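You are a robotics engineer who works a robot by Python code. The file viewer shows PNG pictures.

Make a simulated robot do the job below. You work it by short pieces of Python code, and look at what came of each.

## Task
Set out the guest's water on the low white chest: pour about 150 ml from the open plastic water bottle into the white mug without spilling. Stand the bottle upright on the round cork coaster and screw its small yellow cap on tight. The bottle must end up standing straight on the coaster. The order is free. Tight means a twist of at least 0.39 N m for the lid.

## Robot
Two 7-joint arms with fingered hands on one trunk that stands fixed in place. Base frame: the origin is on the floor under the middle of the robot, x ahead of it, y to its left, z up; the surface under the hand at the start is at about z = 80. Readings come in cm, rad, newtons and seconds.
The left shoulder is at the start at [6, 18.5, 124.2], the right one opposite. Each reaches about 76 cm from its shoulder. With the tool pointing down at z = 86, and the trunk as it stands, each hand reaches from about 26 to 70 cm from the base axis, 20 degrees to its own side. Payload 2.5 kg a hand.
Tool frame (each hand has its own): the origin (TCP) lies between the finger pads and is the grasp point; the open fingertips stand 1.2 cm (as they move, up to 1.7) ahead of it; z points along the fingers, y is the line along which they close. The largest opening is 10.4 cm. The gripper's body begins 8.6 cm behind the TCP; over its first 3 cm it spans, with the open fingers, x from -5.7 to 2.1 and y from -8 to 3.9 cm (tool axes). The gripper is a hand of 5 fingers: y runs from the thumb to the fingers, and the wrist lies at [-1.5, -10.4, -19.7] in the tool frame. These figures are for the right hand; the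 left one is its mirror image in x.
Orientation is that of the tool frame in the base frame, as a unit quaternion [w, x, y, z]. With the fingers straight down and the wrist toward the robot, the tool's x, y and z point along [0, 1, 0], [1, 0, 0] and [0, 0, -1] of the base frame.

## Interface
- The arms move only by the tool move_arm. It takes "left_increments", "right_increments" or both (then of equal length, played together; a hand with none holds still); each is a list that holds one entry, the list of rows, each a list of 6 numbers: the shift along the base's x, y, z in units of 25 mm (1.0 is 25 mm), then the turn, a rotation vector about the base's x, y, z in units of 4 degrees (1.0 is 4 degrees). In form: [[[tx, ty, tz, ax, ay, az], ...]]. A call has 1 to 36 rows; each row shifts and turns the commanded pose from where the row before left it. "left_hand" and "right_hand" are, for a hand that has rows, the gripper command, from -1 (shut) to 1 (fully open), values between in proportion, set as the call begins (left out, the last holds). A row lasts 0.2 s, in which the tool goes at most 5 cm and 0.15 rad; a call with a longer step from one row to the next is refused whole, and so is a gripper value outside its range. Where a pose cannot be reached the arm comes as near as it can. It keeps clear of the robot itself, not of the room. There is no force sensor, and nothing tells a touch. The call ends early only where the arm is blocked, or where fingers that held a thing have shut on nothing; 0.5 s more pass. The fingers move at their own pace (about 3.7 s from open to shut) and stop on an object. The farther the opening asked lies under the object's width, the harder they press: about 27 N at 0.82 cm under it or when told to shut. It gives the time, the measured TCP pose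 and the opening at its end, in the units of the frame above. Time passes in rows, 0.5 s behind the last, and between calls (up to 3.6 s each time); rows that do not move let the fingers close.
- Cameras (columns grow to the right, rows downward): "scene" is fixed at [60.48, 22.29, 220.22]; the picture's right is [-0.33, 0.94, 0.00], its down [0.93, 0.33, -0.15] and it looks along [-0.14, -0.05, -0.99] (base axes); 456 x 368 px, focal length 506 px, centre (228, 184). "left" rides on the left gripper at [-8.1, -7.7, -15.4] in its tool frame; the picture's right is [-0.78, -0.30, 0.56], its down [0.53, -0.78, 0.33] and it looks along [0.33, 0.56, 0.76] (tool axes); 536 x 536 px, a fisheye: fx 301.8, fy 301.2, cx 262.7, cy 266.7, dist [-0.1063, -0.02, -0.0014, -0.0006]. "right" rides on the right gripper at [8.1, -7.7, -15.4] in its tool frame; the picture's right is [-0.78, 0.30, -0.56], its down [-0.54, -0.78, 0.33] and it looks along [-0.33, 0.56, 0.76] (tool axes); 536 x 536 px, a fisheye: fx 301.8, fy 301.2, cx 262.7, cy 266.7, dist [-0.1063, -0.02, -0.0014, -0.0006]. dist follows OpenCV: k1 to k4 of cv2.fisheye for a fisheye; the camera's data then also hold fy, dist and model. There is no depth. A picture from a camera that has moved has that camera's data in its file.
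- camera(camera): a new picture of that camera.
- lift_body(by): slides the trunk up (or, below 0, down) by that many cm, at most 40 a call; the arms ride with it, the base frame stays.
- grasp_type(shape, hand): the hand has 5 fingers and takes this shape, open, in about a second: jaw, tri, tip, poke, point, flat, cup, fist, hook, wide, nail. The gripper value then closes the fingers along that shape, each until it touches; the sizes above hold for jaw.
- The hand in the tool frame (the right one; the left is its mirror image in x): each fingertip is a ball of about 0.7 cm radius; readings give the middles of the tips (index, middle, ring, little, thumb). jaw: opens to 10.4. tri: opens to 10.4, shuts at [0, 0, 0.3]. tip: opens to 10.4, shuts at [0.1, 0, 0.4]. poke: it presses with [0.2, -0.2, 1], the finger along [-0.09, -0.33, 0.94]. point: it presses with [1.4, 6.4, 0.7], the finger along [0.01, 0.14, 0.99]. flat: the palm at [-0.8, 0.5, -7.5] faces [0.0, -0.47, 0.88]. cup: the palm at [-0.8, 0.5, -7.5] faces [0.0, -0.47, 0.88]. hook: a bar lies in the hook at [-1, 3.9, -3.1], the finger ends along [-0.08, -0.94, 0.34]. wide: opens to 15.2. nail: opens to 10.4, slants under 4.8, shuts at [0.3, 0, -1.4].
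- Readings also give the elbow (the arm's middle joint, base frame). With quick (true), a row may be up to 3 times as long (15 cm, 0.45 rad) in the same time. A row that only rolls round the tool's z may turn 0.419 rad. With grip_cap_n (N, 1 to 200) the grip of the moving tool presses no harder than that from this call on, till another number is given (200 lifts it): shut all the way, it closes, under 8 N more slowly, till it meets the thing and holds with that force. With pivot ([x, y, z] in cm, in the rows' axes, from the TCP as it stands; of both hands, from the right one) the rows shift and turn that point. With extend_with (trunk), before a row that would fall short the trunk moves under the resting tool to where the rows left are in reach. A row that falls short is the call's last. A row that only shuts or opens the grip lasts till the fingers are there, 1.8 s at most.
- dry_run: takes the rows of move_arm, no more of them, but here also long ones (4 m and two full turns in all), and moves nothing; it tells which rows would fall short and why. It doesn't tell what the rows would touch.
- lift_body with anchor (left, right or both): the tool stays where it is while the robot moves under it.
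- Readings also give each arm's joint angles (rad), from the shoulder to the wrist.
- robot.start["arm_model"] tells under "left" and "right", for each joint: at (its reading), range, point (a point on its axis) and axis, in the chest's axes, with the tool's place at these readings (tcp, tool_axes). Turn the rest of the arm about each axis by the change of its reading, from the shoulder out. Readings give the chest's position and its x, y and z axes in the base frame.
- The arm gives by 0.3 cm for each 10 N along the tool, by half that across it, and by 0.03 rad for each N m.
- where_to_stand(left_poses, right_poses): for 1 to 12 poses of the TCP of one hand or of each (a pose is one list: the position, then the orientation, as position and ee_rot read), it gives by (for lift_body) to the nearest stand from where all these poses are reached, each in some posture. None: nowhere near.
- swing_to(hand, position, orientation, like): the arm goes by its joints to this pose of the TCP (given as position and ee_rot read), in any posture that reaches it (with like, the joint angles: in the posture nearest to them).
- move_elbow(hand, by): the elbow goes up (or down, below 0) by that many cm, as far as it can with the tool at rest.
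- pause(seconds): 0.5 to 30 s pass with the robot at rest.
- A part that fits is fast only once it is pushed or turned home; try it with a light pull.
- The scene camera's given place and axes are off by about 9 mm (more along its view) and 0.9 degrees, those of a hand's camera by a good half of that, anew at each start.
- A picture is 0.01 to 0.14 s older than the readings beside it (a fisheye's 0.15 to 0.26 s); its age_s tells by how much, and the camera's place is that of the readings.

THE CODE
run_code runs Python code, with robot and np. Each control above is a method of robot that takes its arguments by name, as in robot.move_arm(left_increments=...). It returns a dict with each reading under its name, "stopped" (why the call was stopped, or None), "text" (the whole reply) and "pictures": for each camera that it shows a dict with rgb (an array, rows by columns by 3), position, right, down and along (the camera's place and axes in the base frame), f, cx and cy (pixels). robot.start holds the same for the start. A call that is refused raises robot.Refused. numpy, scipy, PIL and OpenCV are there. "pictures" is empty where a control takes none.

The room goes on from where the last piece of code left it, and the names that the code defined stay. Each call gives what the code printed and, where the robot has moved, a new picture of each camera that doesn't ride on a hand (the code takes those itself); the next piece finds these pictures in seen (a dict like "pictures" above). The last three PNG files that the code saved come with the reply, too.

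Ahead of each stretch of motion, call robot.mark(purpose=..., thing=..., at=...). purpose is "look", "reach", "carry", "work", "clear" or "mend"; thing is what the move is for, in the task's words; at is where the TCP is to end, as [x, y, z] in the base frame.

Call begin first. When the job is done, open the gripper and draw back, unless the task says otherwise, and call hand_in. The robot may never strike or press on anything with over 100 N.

Request:
begin()

```text
The code runs in /workdir/runs/start0.
time_s: 0.0
left_position: [41.05, 33.71, 123.49]
left_ee_rot: [-0.001, 0.707, 0.707, 0.001]
left_opening: 10.38
left_shape: jaw
left_fingertips: [[-0.64, 5.73, 0.25], [1.22, 5.88, 0.43], [2.84, 6.0, -0.01], [4.25, 5.61, -2.0], [0.02, -5.93, 0.19]]
left_joint angles: [1.215, 1.145, -0.298, 1.84, 1.29, -1.951, 0.398]
left_elbow: [17.94, 42.97, 122.09]
right_position: [52.83, -5.18, 115.45]
right_ee_rot: [0.001, 0.708, 0.707, -0.001]
right_opening: 10.36
right_shape: jaw
right_fingertips: [[0.64, 5.81, 0.3], [-1.09, 5.88, 0.37], [-2.79, 5.84, -0.02], [-4.27, 5.67, -1.9], [-0.03, -5.87, 0.24]]
right_joint angles: [1.667, 0.457, -1.304, 1.599, -2.059, 1.587, -2.07]
right_elbow: [30.61, -28.56, 127.32]
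trunk travel left (down, up): [-63.7, 30.3]
chest position: [0.01, -0.09, 124.29]
chest axes: [[1.0, 0.0002, 0.0], [-0.0002, 1.0, 0.0], [0.0, 0.0, 1.0]]
at 0 s; pictures: scene
```

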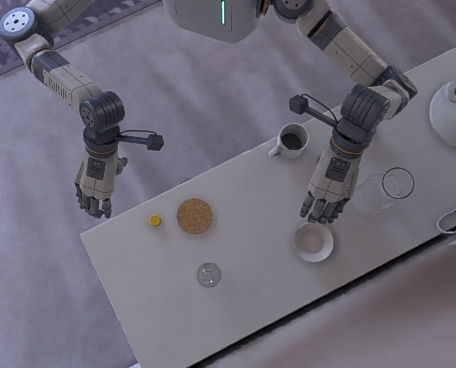

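```python
from PIL import Image
import cv2, json
print(robot.start.keys())
print(json.dumps(robot.start['arm_model'],default=lambda o:np.array(o).tolist()))
P={}
for c in ['scene','left','right']:
    r=robot.camera(camera=c)
    p=r['pictures'][c]; P[c]=p
    print(c,{k:v for k,v in p.items() if k!='rgb'})
    im=Image.fromarray(p['rgb'])
    s=3 if c=='scene' else 2
    im.resize((im.width*s,im.height*s),Image.LANCZOS).save(c+'.png')
print(r['text'])
```

```text
dict_keys(['stopped', 'text', 'time_s', 'left_position', 'left_ee_rot', 'left_opening', 'left_shape', 'left_fingertips', 'left_joint angles', 'left_elbow', 'right_position', 'right_ee_rot', 'right_opening', 'right_shape', 'right_fingertips', 'right_joint angles', 'right_elbow', 'trunk travel left (down, up)', 'chest position', 'chest axes', 'pictures', 'arm_model'])
{"left": {"at": [1.21457, 1.14581, -0.29845, 1.8401, 1.2891, -1.95128, 0.39724], "range": [[-1.15192, 2.96706], [-0.40143, 2.56563], [-2.56563, 2.56563], [0.03491, 2.51327], [-2.86234, 2.86234], [-2.00713, 2.00713], [-3.00197, 3.00197]], "point": [[6.0, 12.62, 0.0], [6.0, 18.5, 0.0], [9.13, 25.88, -1.16], [17.6, 42.85, -2.28], [22.49, 41.56, 4.62], [30.63, 35.21, 18.98], [33.94, 35.21, 14.58]], "axis": [[0.0, -1.0, 0.0], [0.3488, 0.0, 0.9372], [-0.3865, -0.911, 0.1438], [0.7135, -0.3941, -0.5792], [-0.4605, 0.3592, -0.8117], [-0.3089, -0.9222, -0.2328], [-0.6017, -0.0001, 0.7987]], "slides": [false, false, false, false, false, false, false], "tcp": [41.07, 33.71, -0.75], "tool_axes": [[-0.0002, 1.0, 0.0], [1.0, 0.0002, -0.0001], [-0.0001, 0.0, -1.0]]}, "right": {"at": [1.66592, 0.4578, -1.30394, 1.59942, -2.05896, 1.58563, -2.07066], "range": [[-1.15192, 2.96706], [-0.40143, 2.56563], [-2.56563, 2.56563], [0.03491, 2.51327], [-2.86234, 2.86234], [-2.00713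, 2.00713], [-3.00197, 3.00197]], "point": [[6.0, -12.62, 0.0], [6.0, -18.5, 0.0], [13.23, -22.08, 0.69], [30.91, -28.71, 2.91], [35.83, -22.24, 5.59], [42.43, -6.72, 10.91], [45.74, -6.72, 6.51]], "axis": [[0.0, -1.0, 0.0], [0.095, 0.0, -0.9955], [0.8929, -0.442, 0.0852], [-0.2077, -0.2365, 0.9492], [0.3738, 0.8775, 0.3004], [-0.7009, 0.4794, -0.5281], [0.6018, 0.0001, -0.7987]], "slides": [false, false, false, false, false, false, false], "tcp": [52.88, -5.22, -8.82], "tool_axes": [[-0.0001, 1.0, 0.0001], [1.0, 0.0001, 0.0], [0.0, 0.0001, -1.0]]}}
scene {'position': array([ 60.48,  22.29, 220.22]), 'right': array([-0.3299,  0.944 ,  0.    ]), 'down': array([ 0.9337,  0.3263, -0.1474]), 'along': array([-0.1391, -0.0486, -0.9891]), 'f': 505.5, 'cx': 228.0, 'cy': 184.0, 'age_s': 0.094}
left {'position': array([ 33.39,  25.64, 138.8 ]), 'right': array([-0.2976, -0.7766, -0.5552]), 'down': array([-0.7769,  0.535 , -0.3319]), 'along': array([ 0.5548,  0.3325, -0.7626]), 'f': 301.8, 'cx': 262.7, 'cy': 266.7, 'fy': 301.2, 'dist': array([-0.1063, -0.02  , -0.0014, -0.0006]), 'model': 'fisheye', 'age_s': 0.203}
right {'position': array([ 45.13,   3.06, 130.9 ]), 'right': array([ 0.2949, -0.776 ,  0.5576]), 'down': array([-0.7775, -0.5341, -0.3319]), 'along': array([ 0.5554, -0.3357, -0.7608]), 'f': 301.8, 'cx': 262.7, 'cy': 266.7, 'fy': 301.2, 'dist': array([-0.1063, -0.02  , -0.0014, -0.0006]), 'model': 'fisheye', 'age_s': 0.19}
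taken
at 0 s; pictures: scene.png, left.png, right.png
```

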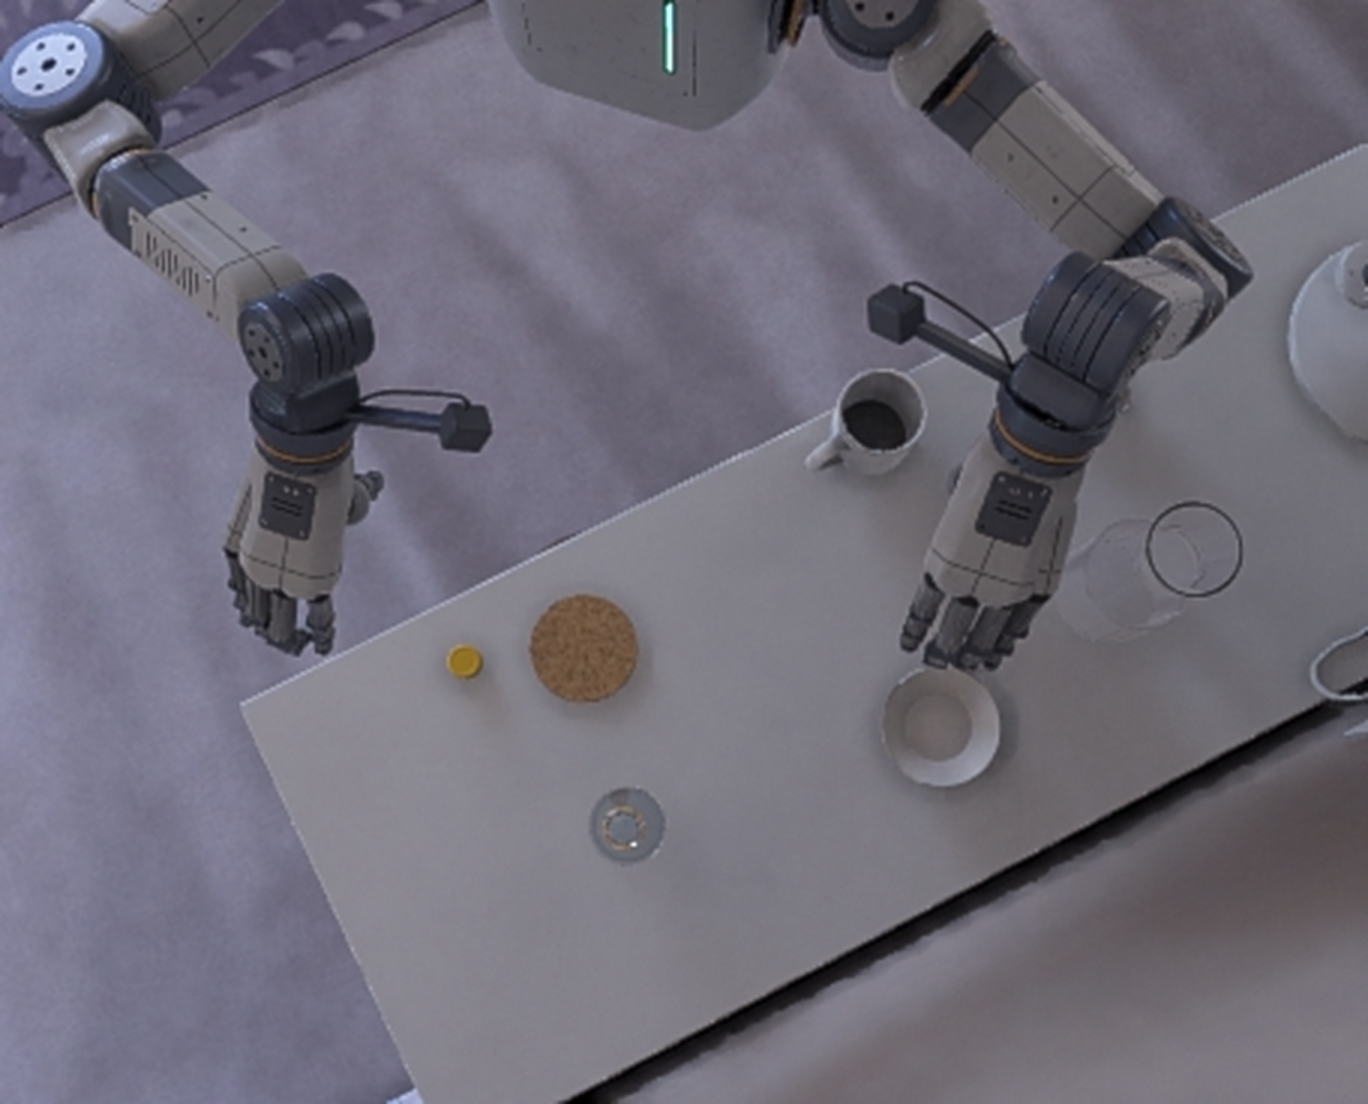

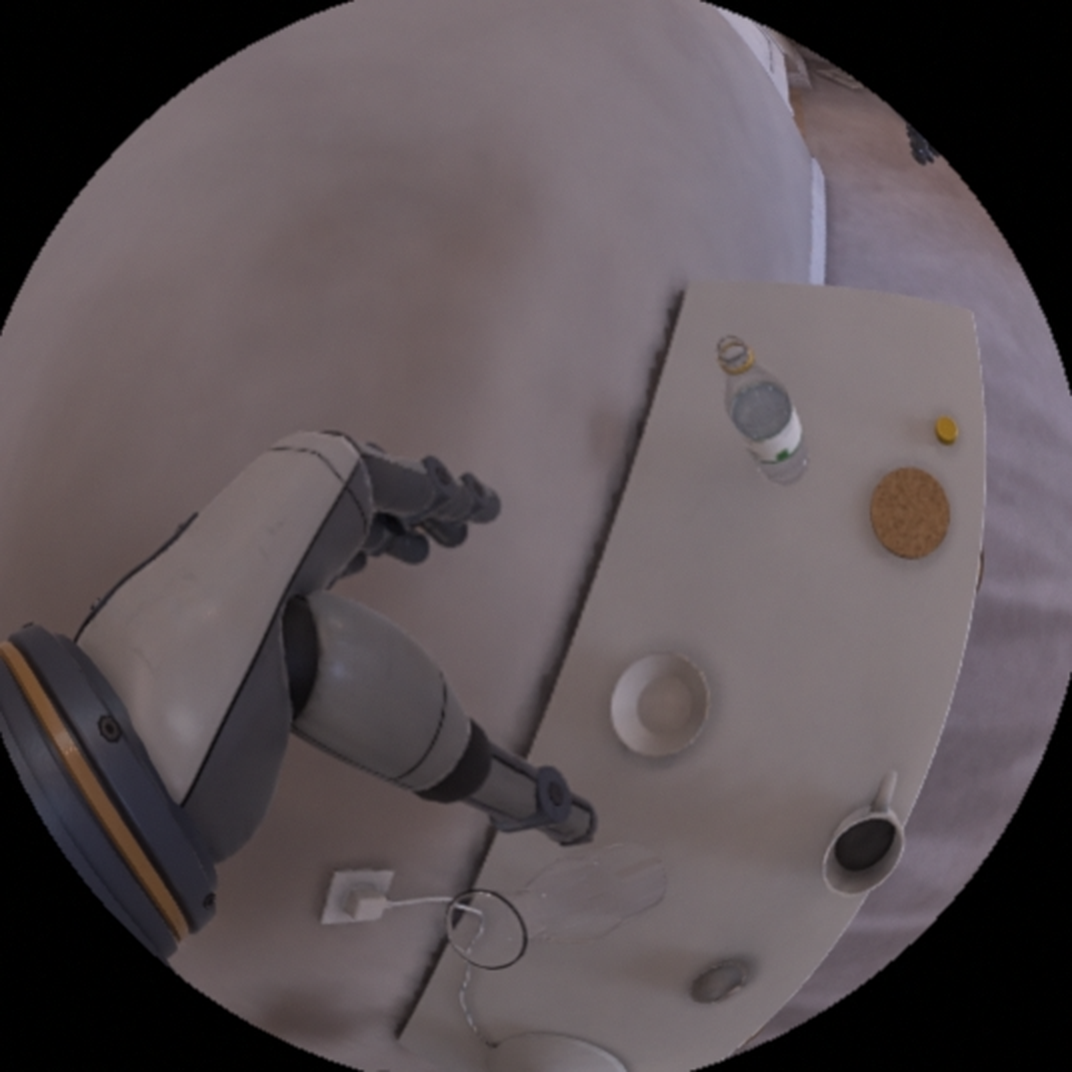

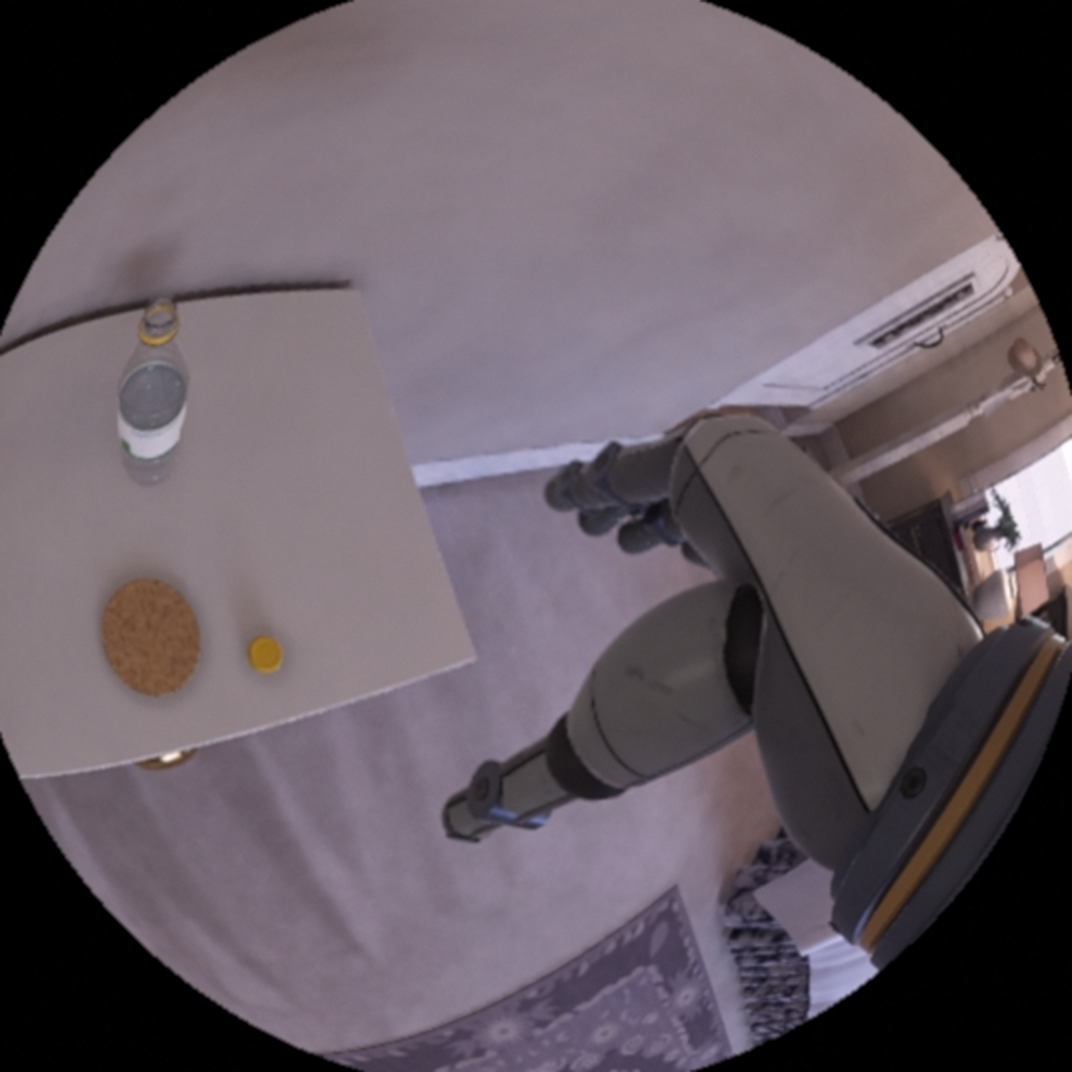

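```python
from scipy.spatial.transform import Rotation as Rot
from scipy.optimize import least_squares
from PIL import ImageDraw
np.set_printoptions(precision=3,suppress=True,linewidth=150)
def ray(p,u,v):
    if p.get('model')=='fisheye':
        x=(u-p['cx'])/p['f']; y=(v-p['cy'])/p['fy']
        td=np.hypot(x,y); k=p['dist']; t=td
        for _ in range(50):
            f=t*(1+k[0]*t**2+k[1]*t**4+k[2]*t**6+k[3]*t**8)-td
            df=1+3*k[0]*t**2+5*k[1]*t**4+7*k[2]*t**6+9*k[3]*t**8
            t-=f/df
        d=np.array([np.sin(t)*x/td,np.sin(t)*y/td,np.cos(t)])
    else:
        d=np.array([(u-p['cx'])/p['f'],(v-p['cy'])/p['f'],1.])
    d=d[0]*p['right']+d[1]*p['down']+d[2]*p['along']
    return np.array(p['position']),d/np.linalg.norm(d)
def proj(p,X):
    X=np.atleast_2d(X)-p['position']
    x=X@p['right'];y=X@p['down'];z=X@p['along']
    if p.get('model')=='fisheye':
        r=np.hypot(x,y)+1e-9;t=np.arctan2(r,z);k=p['dist']
        td=t*(1+k[0]*t**2+k[1]*t**4+k[2]*t**6+k[3]*t**8)
        return np.stack([p['cx']+p['f']*td*x/r,p['cy']+p['fy']*td*y/r],1)
    return np.stack([p['cx']+p['f']*x/z,p['cy']+p['f']*y/z],1)
def onz(p,u,v,z):
    o,d=ray(p,u,v); return o+d*(z-o[2])/d[2]
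def tri(obs):
    A=np.zeros((3,3));b=np.zeros(3);R=[]
    for p,u,v in obs:
        o,d=ray(p,u,v);M=np.eye(3)-np.outer(d,d);A+=M;b+=M@o;R.append((o,M))
    X=np.linalg.solve(A,b)
    return X,[round(float(np.linalg.norm(M@(X-o))),2) for o,M in R]
def crop(p,u0,v0,u1,v1,s=8,grid=10,gain=1.0,pts=None):
    a=np.clip(p['rgb'].astype(float)*gain,0,255).astype(np.uint8)
    im=Image.fromarray(a).crop((u0,v0,u1,v1)).resize(((u1-u0)*s,(v1-v0)*s),Image.BICUBIC)
    d=ImageDraw.Draw(im)
    if grid:
        for u in range((u0//grid+1)*grid,u1,grid):
            x=(u-u0+.5)*s;d.line([x,0,x,7],fill='red');d.text((x+2,6),str(u),fill='red')
        for v in range((v0//grid+1)*grid,v1,grid):
            y=(v-v0+.5)*s;d.line([0,y,7,y],fill='red');d.text((9,y-5),str(v),fill='red')
    if pts is not None:
        for u,v in pts:
            x=(u-u0+.5)*s;y=(v-v0+.5)*s;d.ellipse([x-1,y-1,x+1,y+1],fill=(0,255,0))
    return im
def cat(ims,name):
    W=sum(i.width for i in ims);H=max(i.height for i in ims)
    o=Image.new('RGB',(W,H));x=0
    for i in ims:o.paste(i,(x,0));x+=i.width
    o.save(name)
cat([crop(P['left'],345,155,420,255,9,gain=1.4),crop(P['right'],40,140,115,255,8,gain=1.4)],'a.png')
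cat([crop(P['left'],395,375,470,460,9,gain=1.6),crop(P['scene'],260,110,320,170,12,gain=1.6)],'b.png')
cat([crop(P['right'],40,280,160,360,6,gain=1.4),crop(P['scene'],135,185,235,300,7,gain=1.4)],'c.png')
```

```text
at 0 s; pictures: a.png, b.png, c.png
```

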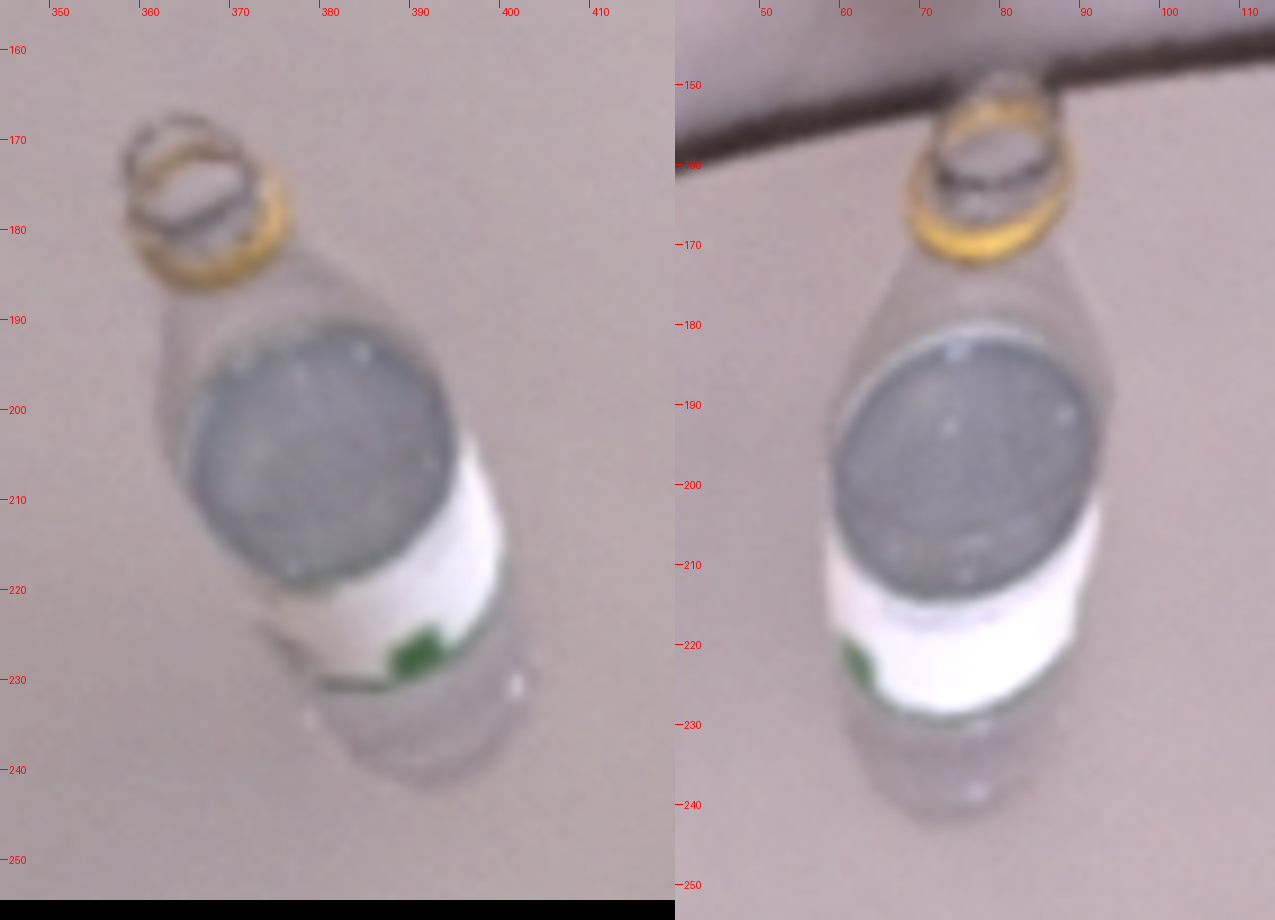

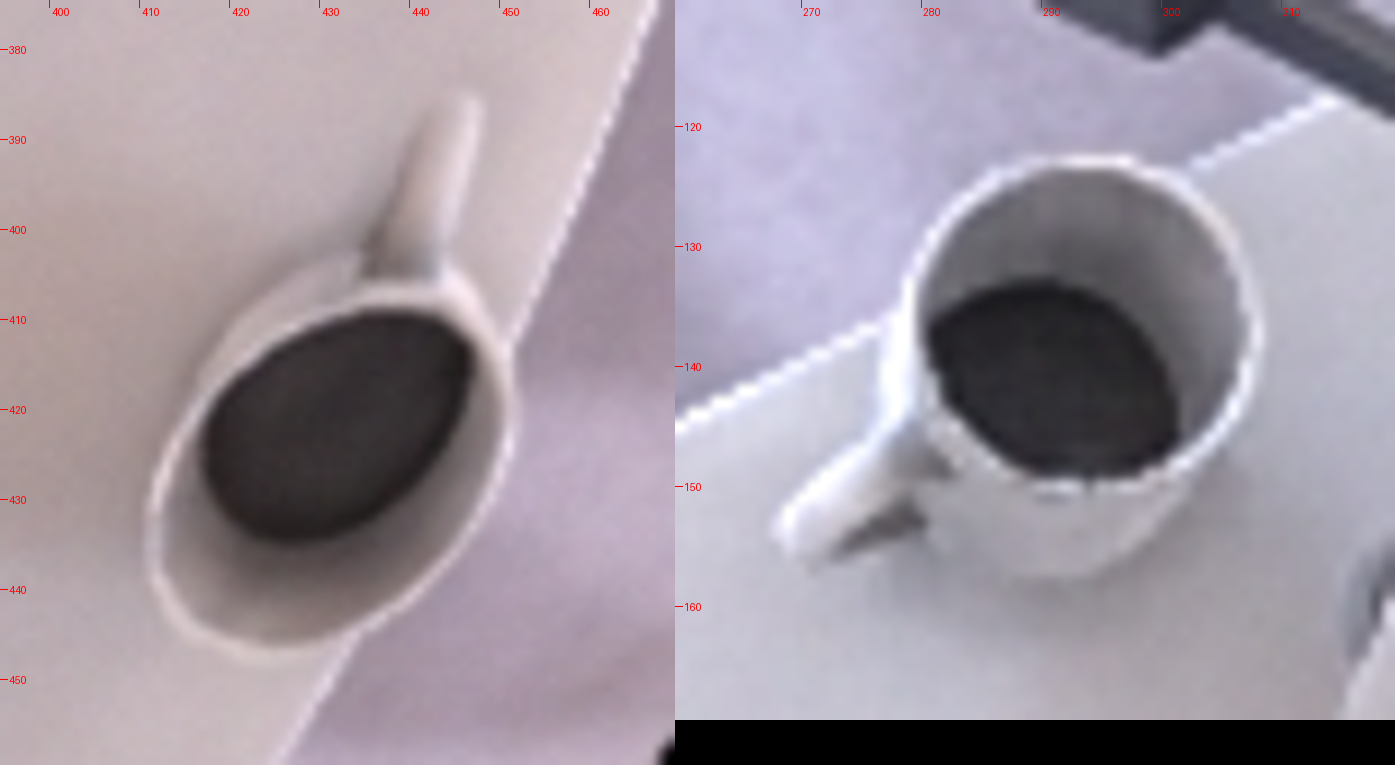

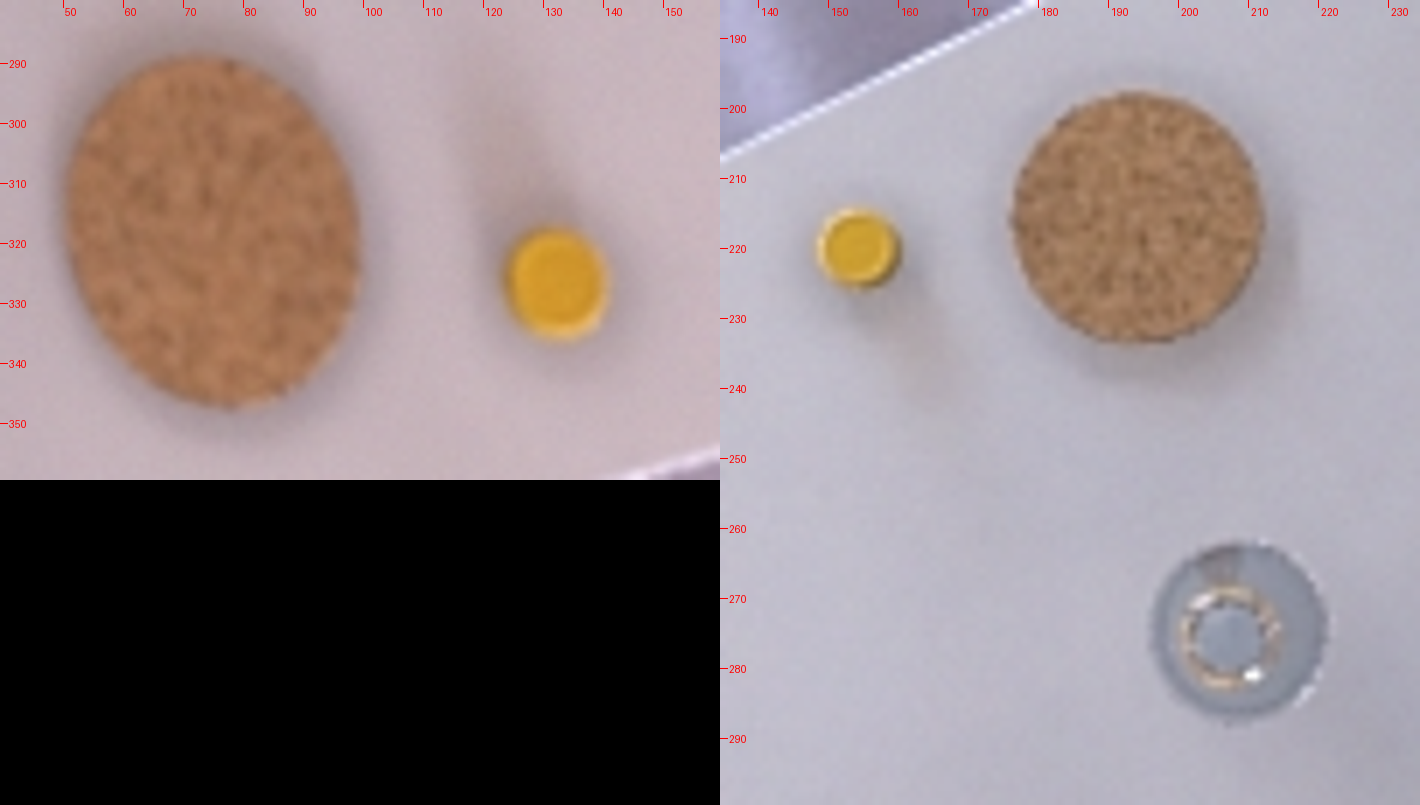

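```python
S,L,R=P['scene'],P['left'],P['right']
cat([crop(L,455,198,490,232,14,gain=1.5),crop(R,115,310,150,345,14,gain=1.4),crop(S,140,206,168,234,16,gain=1.4)],'a.png')
crop(L,425,190,500,290,9,gain=1.5).save('b.png')
print('mouth',tri([(S,207.3,275.5),(L,365.3,173.8),(R,79.5,155.8)]))
print('water',tri([(S,208.6,274.8),(L,380.3,205.3),(R,76,198)]))
print('coaster',tri([(S,194,215.7),(L,454.8,256),(R,75,318)]))
print('cap',tri([(S,154.2,220),(L,473,214),(R,132.4,326.5)]))
print('mug rim',tri([(S,293.6,136.3),(L,431.3,427)]))
print('corner',tri([(S,80,234.7),(L,486.5,156.3),(R,237.3,329)]))
print('bowl',tri([(S,313,241.7),(L,329.8,351.7)]))
print('carafe top',tri([(S,398,182.7),(L,243,464)]))
```

```text
mouth (array([ 65.455,  19.186, 100.244]), [0.27, 0.19, 0.24])
water (array([65.725, 19.15 , 89.296]), [0.25, 0.18, 0.18])
coaster (array([51.919,  9.466, 76.775]), [0.38, 0.15, 0.3])
cap (array([56.791, -1.021, 77.46 ]), [0.2, 0.29, 0.21])
mug rim (array([23.944, 28.776, 89.458]), [0.77, 0.77])
corner (array([ 67.469, -20.281,  76.325]), [0.74, 0.71, 0.44])
bowl (array([48.121, 43.07 , 81.399]), [0.48, 0.48])
carafe top (array([ 31.249,  53.242, 106.213]), [0.12, 0.12])
at 0 s; pictures: a.png, b.png
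```

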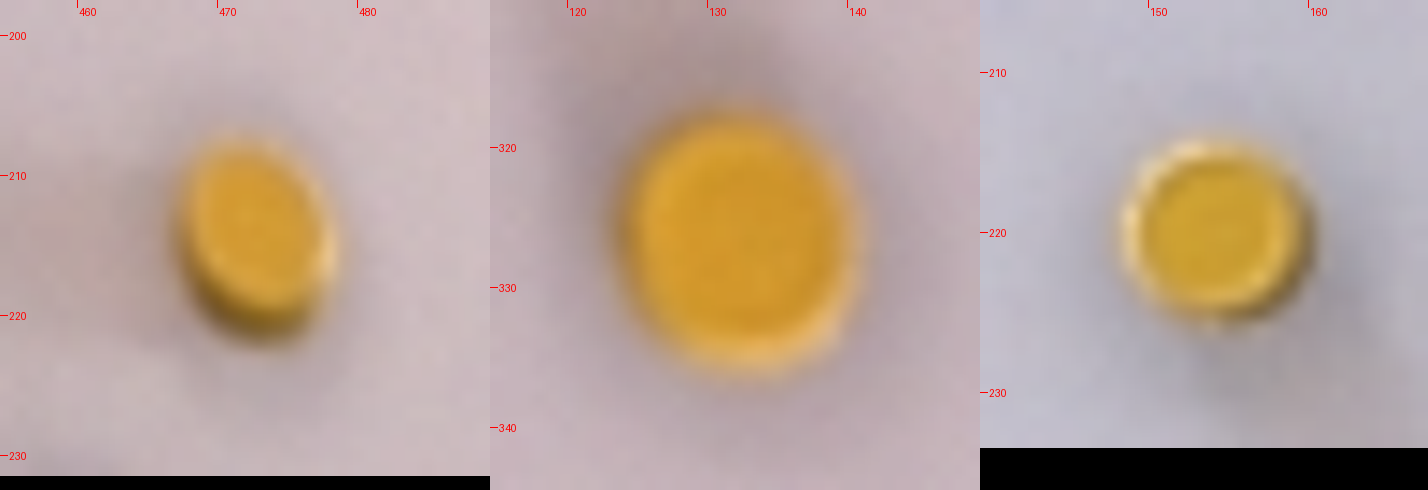

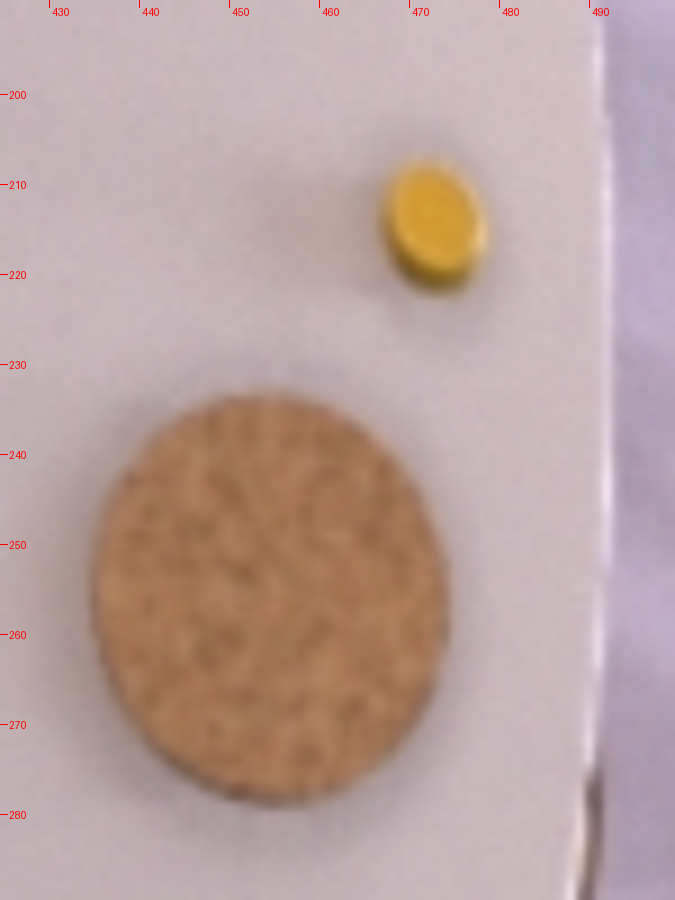

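```python
AM=robot.start['arm_model']
def fk(hand,q,cz=124.25):
    m=AM[hand];Rm=np.eye(3);t=np.zeros(3);pts=[];axs=[]
    for i in range(7):
        p=np.array(m['point'][i]);a=np.array(m['axis'][i]);a=a/np.linalg.norm(a)
        pts.append(Rm@p+t);axs.append(Rm@a)
        Ri=cv2.Rodrigues(a*(q[i]-m['at'][i]))[0]
        t=t+Rm@(p-Ri@p);Rm=Rm@Ri
    off=np.array([0,0,cz])
    return Rm@np.array(m['tcp'])+t+off,Rm@np.array(m['tool_axes']).T,np.array(pts)+off,np.array(axs)
def q2R(q): return Rot.from_quat([q[1],q[2],q[3],q[0]]).as_matrix()
def R2q(M):
    q=Rot.from_matrix(M).as_quat();return [float(q[3]),float(q[0]),float(q[1]),float(q[2])]
def ik(hand,pos,Rm,q0,cz=124.25,it=60):
    rg=np.array(AM[hand]['range']);q=np.array(q0,float)
    for _ in range(it):
        p,M,pts,ax=fk(hand,q,cz)
        e=np.r_[(pos-p)/30,Rot.from_matrix(Rm@M.T).as_rotvec()]
        if np.linalg.norm(e)<2e-4:break
        J=np.vstack([np.cross(ax,p-pts).T/30,ax.T])
        w=np.clip(np.minimum(q-rg[:,0],rg[:,1]-q)/0.3,0.05,1)
        dq=w*(J.T@np.linalg.solve((J*w)@J.T+1e-3*np.eye(6),e))
        dq*=min(1,0.3/np.abs(dq).max())
        q=np.clip(q+dq,rg[:,0]+.02,rg[:,1]-.02)
    return q,np.linalg.norm(e)
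for h in ['left','right']:
    q=np.array(robot.start[h+'_joint angles']);p,M,pts,ax=fk(h,q);print(p,pts[3],pts[5],np.linalg.norm(pts[3]-pts[1]),np.linalg.norm(pts[5]-pts[3]))
    for e in [0.04,0.2,0.4,0.6,1,2.5]:
        q[3]=e;pts=fk(h,q)[2];print(e,np.linalg.norm(pts[5]-pts[1]))
zt=76.2
for n,(u,v) in dict(front1=(80,234.7),front2=(455,48),back1=(188,367),back2=(440,235),lamp=(460,113),lampedge=(429,113),carafebase=(373,193),mouse=(370,130)).items(): print(n,onz(S,u,v,zt))
print('mouse',onz(L,360,490,78),'lamp edge',onz(L,275,517,80))
crop(S,330,40,456,250,5,gain=1.4).save('a.png')
crop(L,190,400,400,536,6,gain=1.6).save('b.png')
import inspect
print([m for m in dir(robot) if not m.startswith('_')])
```

```text
[ 41.08   33.666 123.523] [ 17.619  42.841 121.969] [ 30.627  35.204 143.243] 27.068079105172593 26.079457898763025
0.04 53.06581661406449
0.2 53.13155459327652
0.4 52.73612180396718
0.6 51.81395570357132
1 48.43149891029536
2.5 20.534038127370323
[ 52.877  -5.216 115.47 ] [ 30.915 -28.69  127.188] [ 42.419  -6.695 135.198] 27.078040917213645 26.081995678589525
0.04 53.07923468888261
0.2 53.14363252983601
0.4 52.74641944069108
0.6 51.822372967566494
1 48.435931984305164
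2.5 20.523543534463407
front1 [ 67.816 -19.638  76.2  ]
front2 [-21.197  65.904  76.2  ]
back1 [91.567 21.575 76.2  ]
back2 [34.192 76.833 76.2  ]
lamp [-2.228 72.679 76.2  ]
lampedge [ 0.781 64.07  76.2  ]
carafebase [28.951 55.399 76.2  ]
mouse [11.428 49.178 76.2  ]
mouse [12.522 49.557 78.   ] lamp edge [ 9.156 72.94  80.   ]
['Refused', 'start']
at 0 s; pictures: a.png, b.png
```

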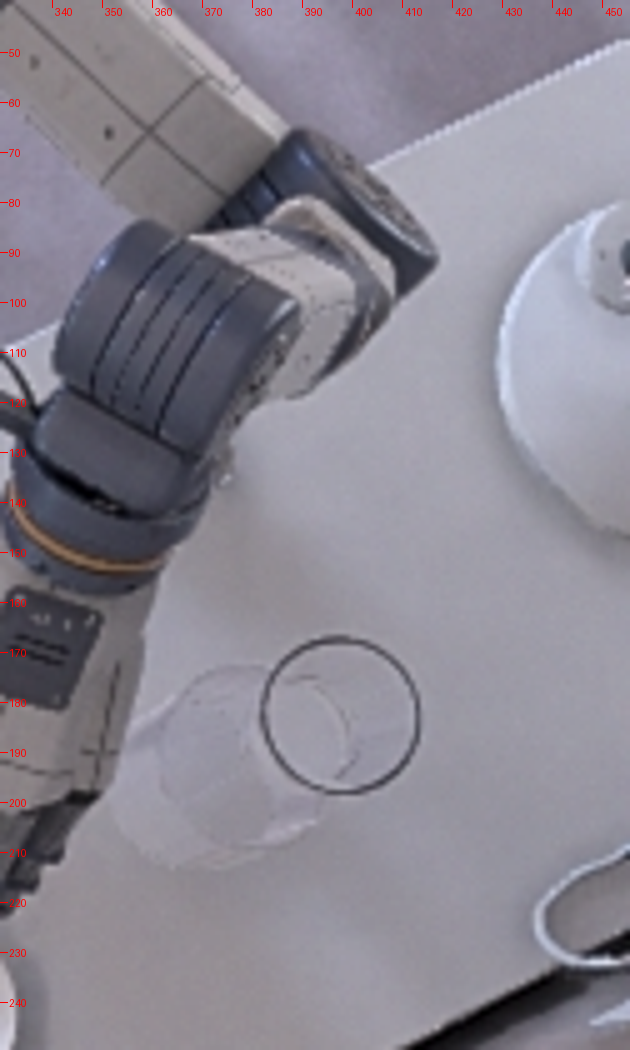

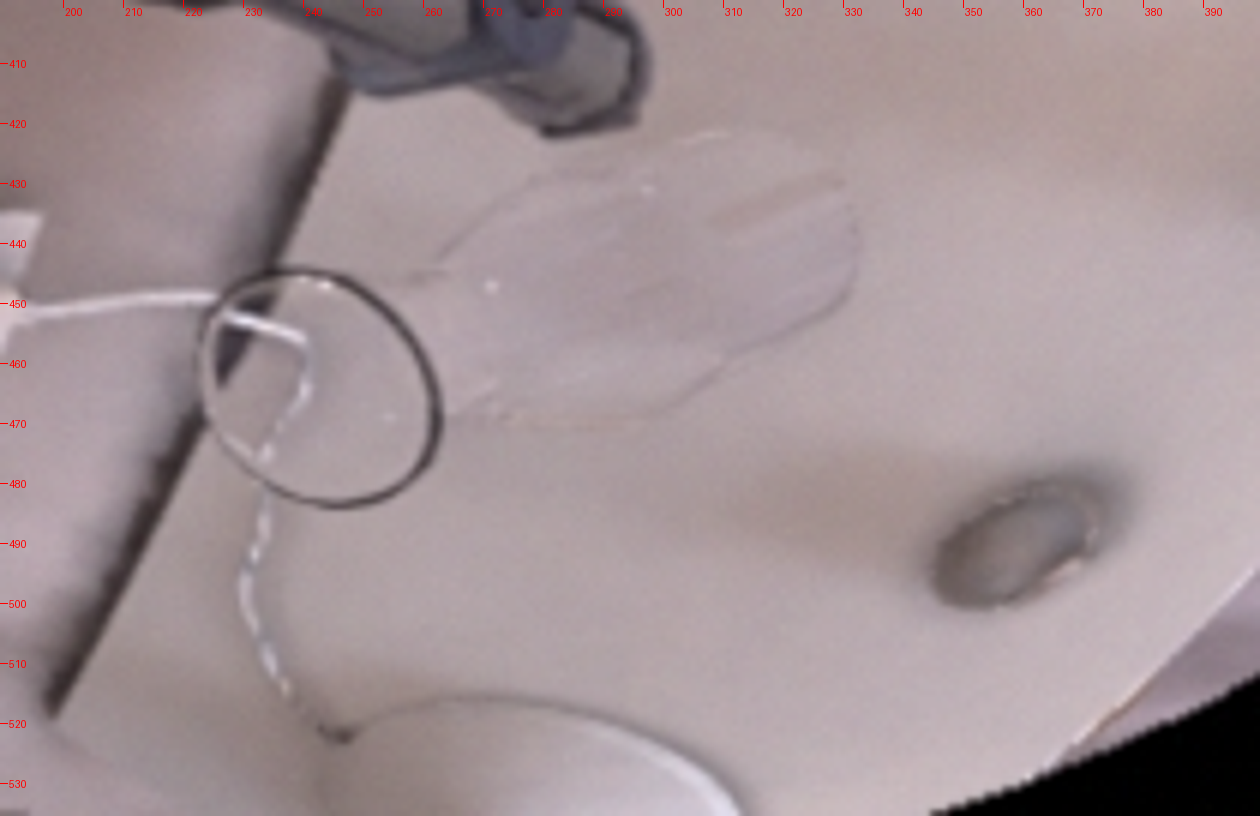

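```python
from scipy.ndimage import map_coordinates, gaussian_filter1d
def adj(p,d):
    # d: 3 shift (camera axes, cm), 3 turn (camera axes, rad)
    M=np.stack([p['right'],p['down'],p['along']],1);M2=M@cv2.Rodrigues(np.array(d[3:6],float))[0]
    q=dict(p);q['position']=p['position']+M@d[:3];q['right'],q['down'],q['along']=M2.T;return q
def circ(c,r,n=72,ax=None):
    t=np.linspace(0,2*np.pi,n,endpoint=False)
    if ax is None: e1,e2=np.array([1.,0,0]),np.array([0,1.,0])
    else:
        ax=np.array(ax)/np.linalg.norm(ax);e1=np.cross(ax,[0.3,0.5,0.81]);e1/=np.linalg.norm(e1);e2=np.cross(ax,e1)
    return np.array(c)+r*(np.outer(np.cos(t),e1)+np.outer(np.sin(t),e2))
def chan(p,k):
    a=p['rgb'].astype(float)
    return {'g':a.mean(2),'rb':a[...,0]-a[...,2],'b':a[...,2],'r':a[...,0]}[k]
def snap(p,uv,k,mode,w=3,closed=True):
    I=chan(p,k)
    T=(np.roll(uv,-1,0)-np.roll(uv,1,0)) if closed else np.gradient(uv,axis=0)
    T/=np.linalg.norm(T,axis=1)[:,None];N=np.stack([T[:,1],-T[:,0]],1)
    if closed and np.sum(N*(uv-uv.mean(0)))<0:N=-N
    s=np.arange(-w-1,w+1.01,0.1);out=[]
    for a,n,t in zip(uv,N,T):
        if not(3<a[0]<I.shape[1]-4 and 3<a[1]<I.shape[0]-4):continue
        pr=np.mean([map_coordinates(I,[a[1]+s*n[1]+j*t[1],a[0]+s*n[0]+j*t[0]],order=1) for j in(-1,0,1)],0)
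        pr=gaussian_filter1d(pr,5);g=np.gradient(pr)
        sc={'up':g,'down':-g,'abs':np.abs(g),'bright':-np.gradient(g),'dark':np.gradient(g)}[mode]
        i=np.argmax(sc[10:-10])+10;out.append(a+s[i]*n)
    return np.array(out)
def dcurve(uv,pts,closed=True):
    A=uv;B=np.roll(uv,-1,0)
    if not closed:A=A[:-1];B=B[:-1]
    D=B-A;L2=(D**2).sum(1)+1e-12
    W=pts[:,None,:]-A[None];t=np.clip((W*D).sum(2)/L2,0,1)
    E=W-t[...,None]*D;d=np.linalg.norm(E,axis=2);i=d.argmin(1);j=np.arange(len(pts))
    return (W[j,i,0]*D[i,1]-W[j,i,1]*D[i,0])/np.sqrt(L2[i])
def hull(uv):
    return uv[cv2.convexHull(uv.astype(np.float32),returnPoints=False)[:,0]]
def cyl(c,r,h,ax=None):
    a=np.array([0,0,1.]) if ax is None else np.array(ax)/np.linalg.norm(ax)
    return np.vstack([circ(c,r,48,ax),circ(np.array(c)-a*h,r,48,ax)])
def at(p,X,c):
    uv=proj(p,X);return uv-(uv.max(0)+uv.min(0))/2+np.array(c)
OBS=[] # (cam,pic,thing,pts)
for cn,p,c in [('scene',S,(194,215.7)),('left',L,(454.8,256)),('right',R,(75,318))]:
    OBS.append((cn,p,'coaster',snap(p,at(p,circ([51.9,9.5,76.8],5.1,36),c),'b','up')))
for cn,p,c in [('scene',S,(154.2,220)),('left',L,(473,214.8)),('right',R,(132.2,326.5))]:
    OBS.append((cn,p,'cap',snap(p,at(p,circ([56.8,-1,77.5],1.7,20),c),'b','up',2)))
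for cn,p,c in [('scene',S,(293.6,136.3)),('left',L,(431.3,427))]:
    OBS.append((cn,p,'mug',snap(p,at(p,circ([23.9,28.8,89],3.7,36),c),'g','bright',2)))
for cn,p,c in [('scene',S,(397.5,182.7)),('left',L,(242.5,464))]:
    OBS.append((cn,p,'carafe',snap(p,at(p,circ([31.2,53.2,106.2],3.5,36),c),'g','dark',3)))
for cn,p,c in [('scene',S,(208.6,274.8)),('left',L,(380.3,205.3)),('right',R,(76,198))]:
    OBS.append((cn,p,'water',snap(p,at(p,circ([65.7,19.15,89.3],3.15,36),c),'r','up',2)))
def seg(a,b,n=20):return np.linspace(a,b,n)
def lobs(cn,p,name,a,b,mode,k='g'):
    OBS.append((cn,p,name,snap(p,proj(p,seg(onz(p,*a,76.2),onz(p,*b,76.2))),k,mode,2,False)))
lobs('scene',S,'front',(85,232),(270,140),'bright');lobs('right',R,'front',(230,331.5),(20,387),'bright');lobs('left',L,'front',(488,165),(458,398),'bright')
lobs('scene',S,'side',(84,243),(138,358),'abs','rb');lobs('right',R,'side',(181,150),(235,322),'abs','r');lobs('left',L,'side',(350,140),(480,154.5),'abs','rb')
lobs('scene',S,'back',(200,361),(425,240),'abs');lobs('right',R,'back',(170,144.5),(10,173),'abs');lobs('left',L,'back',(342,150),(268,370),'abs')
X0=dict(zt=[76.2],coaster=[51.9,9.5,5.1,0.5],cap=[56.8,-1,1.6,1.4],mug=[23.9,28.8,89,3.7],carafe=[31.2,53.2,106.2,3.5],water=[65.7,19.15,89.3,3.15],corner=[67.6,-20,np.radians(136.2),46.],scene=[0]*6,left=[0]*6,right=[0]*6)
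def pack(D):return np.concatenate([np.array(v,float) for v in D.values()])
def unpack(x,D):
    o={};i=0
    for k,v in D.items():o[k]=x[i:i+len(v)];i+=len(v)
    return o
def curve(D,name,p):
    z=D['zt'][0]
    if name in('coaster','cap'):
        v=D[name];return hull(proj(p,cyl([v[0],v[1],z+v[3]],v[2],v[3]))),True
    if name in('front','side','back'):
        c=D['corner'];o=np.array([c[0],c[1],z]);u=np.array([np.cos(c[2]),np.sin(c[2]),0]);w=np.array([u[1],-u[0],0])
        a,b={'front':(o,o+100*u),'side':(o,o+c[3]*w),'back':(o+c[3]*w,o+c[3]*w+100*u)}[name]
        return proj(p,seg(a,b,80)),False
    v=D[name];return proj(p,circ(v[:3],v[3])),True
def bundle(D0):
    def res(x):
        D=unpack(x,D0);r=[]
        for cn,p,name,pts in OBS:
            uv,cl=curve(D,name,adj(p,D[cn]));r.append(dcurve(uv,pts,cl)/(0.6 if cl else 1.2))
        for cn,s,a in[('scene',0.6,0.009),('left',0.3,0.005),('right',0.3,0.005)]:
            r.append(D[cn]/np.array([s,s,s*1.5,a,a,a]))
        r.append([(D['coaster'][3]-0.5)/0.2])
        return np.concatenate(r)
    s=least_squares(res,pack(D0),loss='soft_l1',f_scale=1.5,max_nfev=30,x_scale='jac')
    sd=np.sqrt(np.diag(np.linalg.pinv(s.jac.T@s.jac)))
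    D=unpack(s.x,D0);SD=unpack(sd,D0)
    for k in D:print(k,D[k],'+-',SD[k])
    print([(cn,name,round(float(np.sqrt(np.mean(dcurve(curve(D,name,adj(p,D[cn]))[0],pts,curve(D,name,p)[1])**2))),2)) for cn,p,name,pts in OBS])
    return D
D=bundle(X0)
for cn,p in P.items():
    crop(p,0,0,p['rgb'].shape[1],p['rgb'].shape[0],2,grid=0,gain=1.3,pts=np.vstack([o[3] for o in OBS if o[0]==cn])).save(cn+'.png')
```

```text
zt [80.131] +- [0.697]
coaster [51.038 10.002  5.001  0.497] +- [0.326 0.291 0.052 0.127]
cap [55.688  0.123  1.443  1.146] +- [0.352 0.332 0.029 0.192]
mug [23.435 28.981 89.649  3.782] +- [0.336 0.307 0.812 0.052]
carafe [ 30.737  54.282 105.123   3.595] +- [0.319 0.442 0.484 0.039]
water [64.689 19.15  91.102  3.126] +- [0.387 0.281 0.581 0.033]
corner [ 65.965 -18.516   2.36   44.864] +- [0.45  0.473 0.005 0.447]
scene [ 0.111  0.133 -0.032  0.007  0.006  0.016] +- [0.435 0.446 0.798 0.004 0.004 0.004]
left [ 0.135  0.054 -0.235  0.002 -0.001 -0.009] +- [0.245 0.245 0.299 0.003 0.003 0.004]
right [-0.01  -0.135  0.063 -0.004 -0.012  0.002] +- [0.241 0.251 0.341 0.004 0.004 0.004]
[('scene', 'coaster', 0.17), ('left', 'coaster', 0.15), ('right', 'coaster', 0.17), ('scene', 'cap', 0.13), ('left', 'cap', 0.2), ('right', 'cap', 0.25), ('scene', 'mug', 0.28), ('left', 'mug', 0.29), ('scene', 'carafe', 0.19), ('left', 'carafe', 0.26), ('scene', 'water', 0.18), ('left', 'water', 0.76), ('right', 'water', 0.33), ('scene', 'front', 0.13), ('right', 'front', 0.48), ('left', 'front', 0.22), ('scene', 'side', 0.21), ('right', 'side', 0.55), ('left', 'side', 0.29), ('scene', 'back', 0.13), ('right', 'back', 0.16), ('left', 'back', 0.24)]
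at 0 s; pictures: scene.png, left.png, right.png
```

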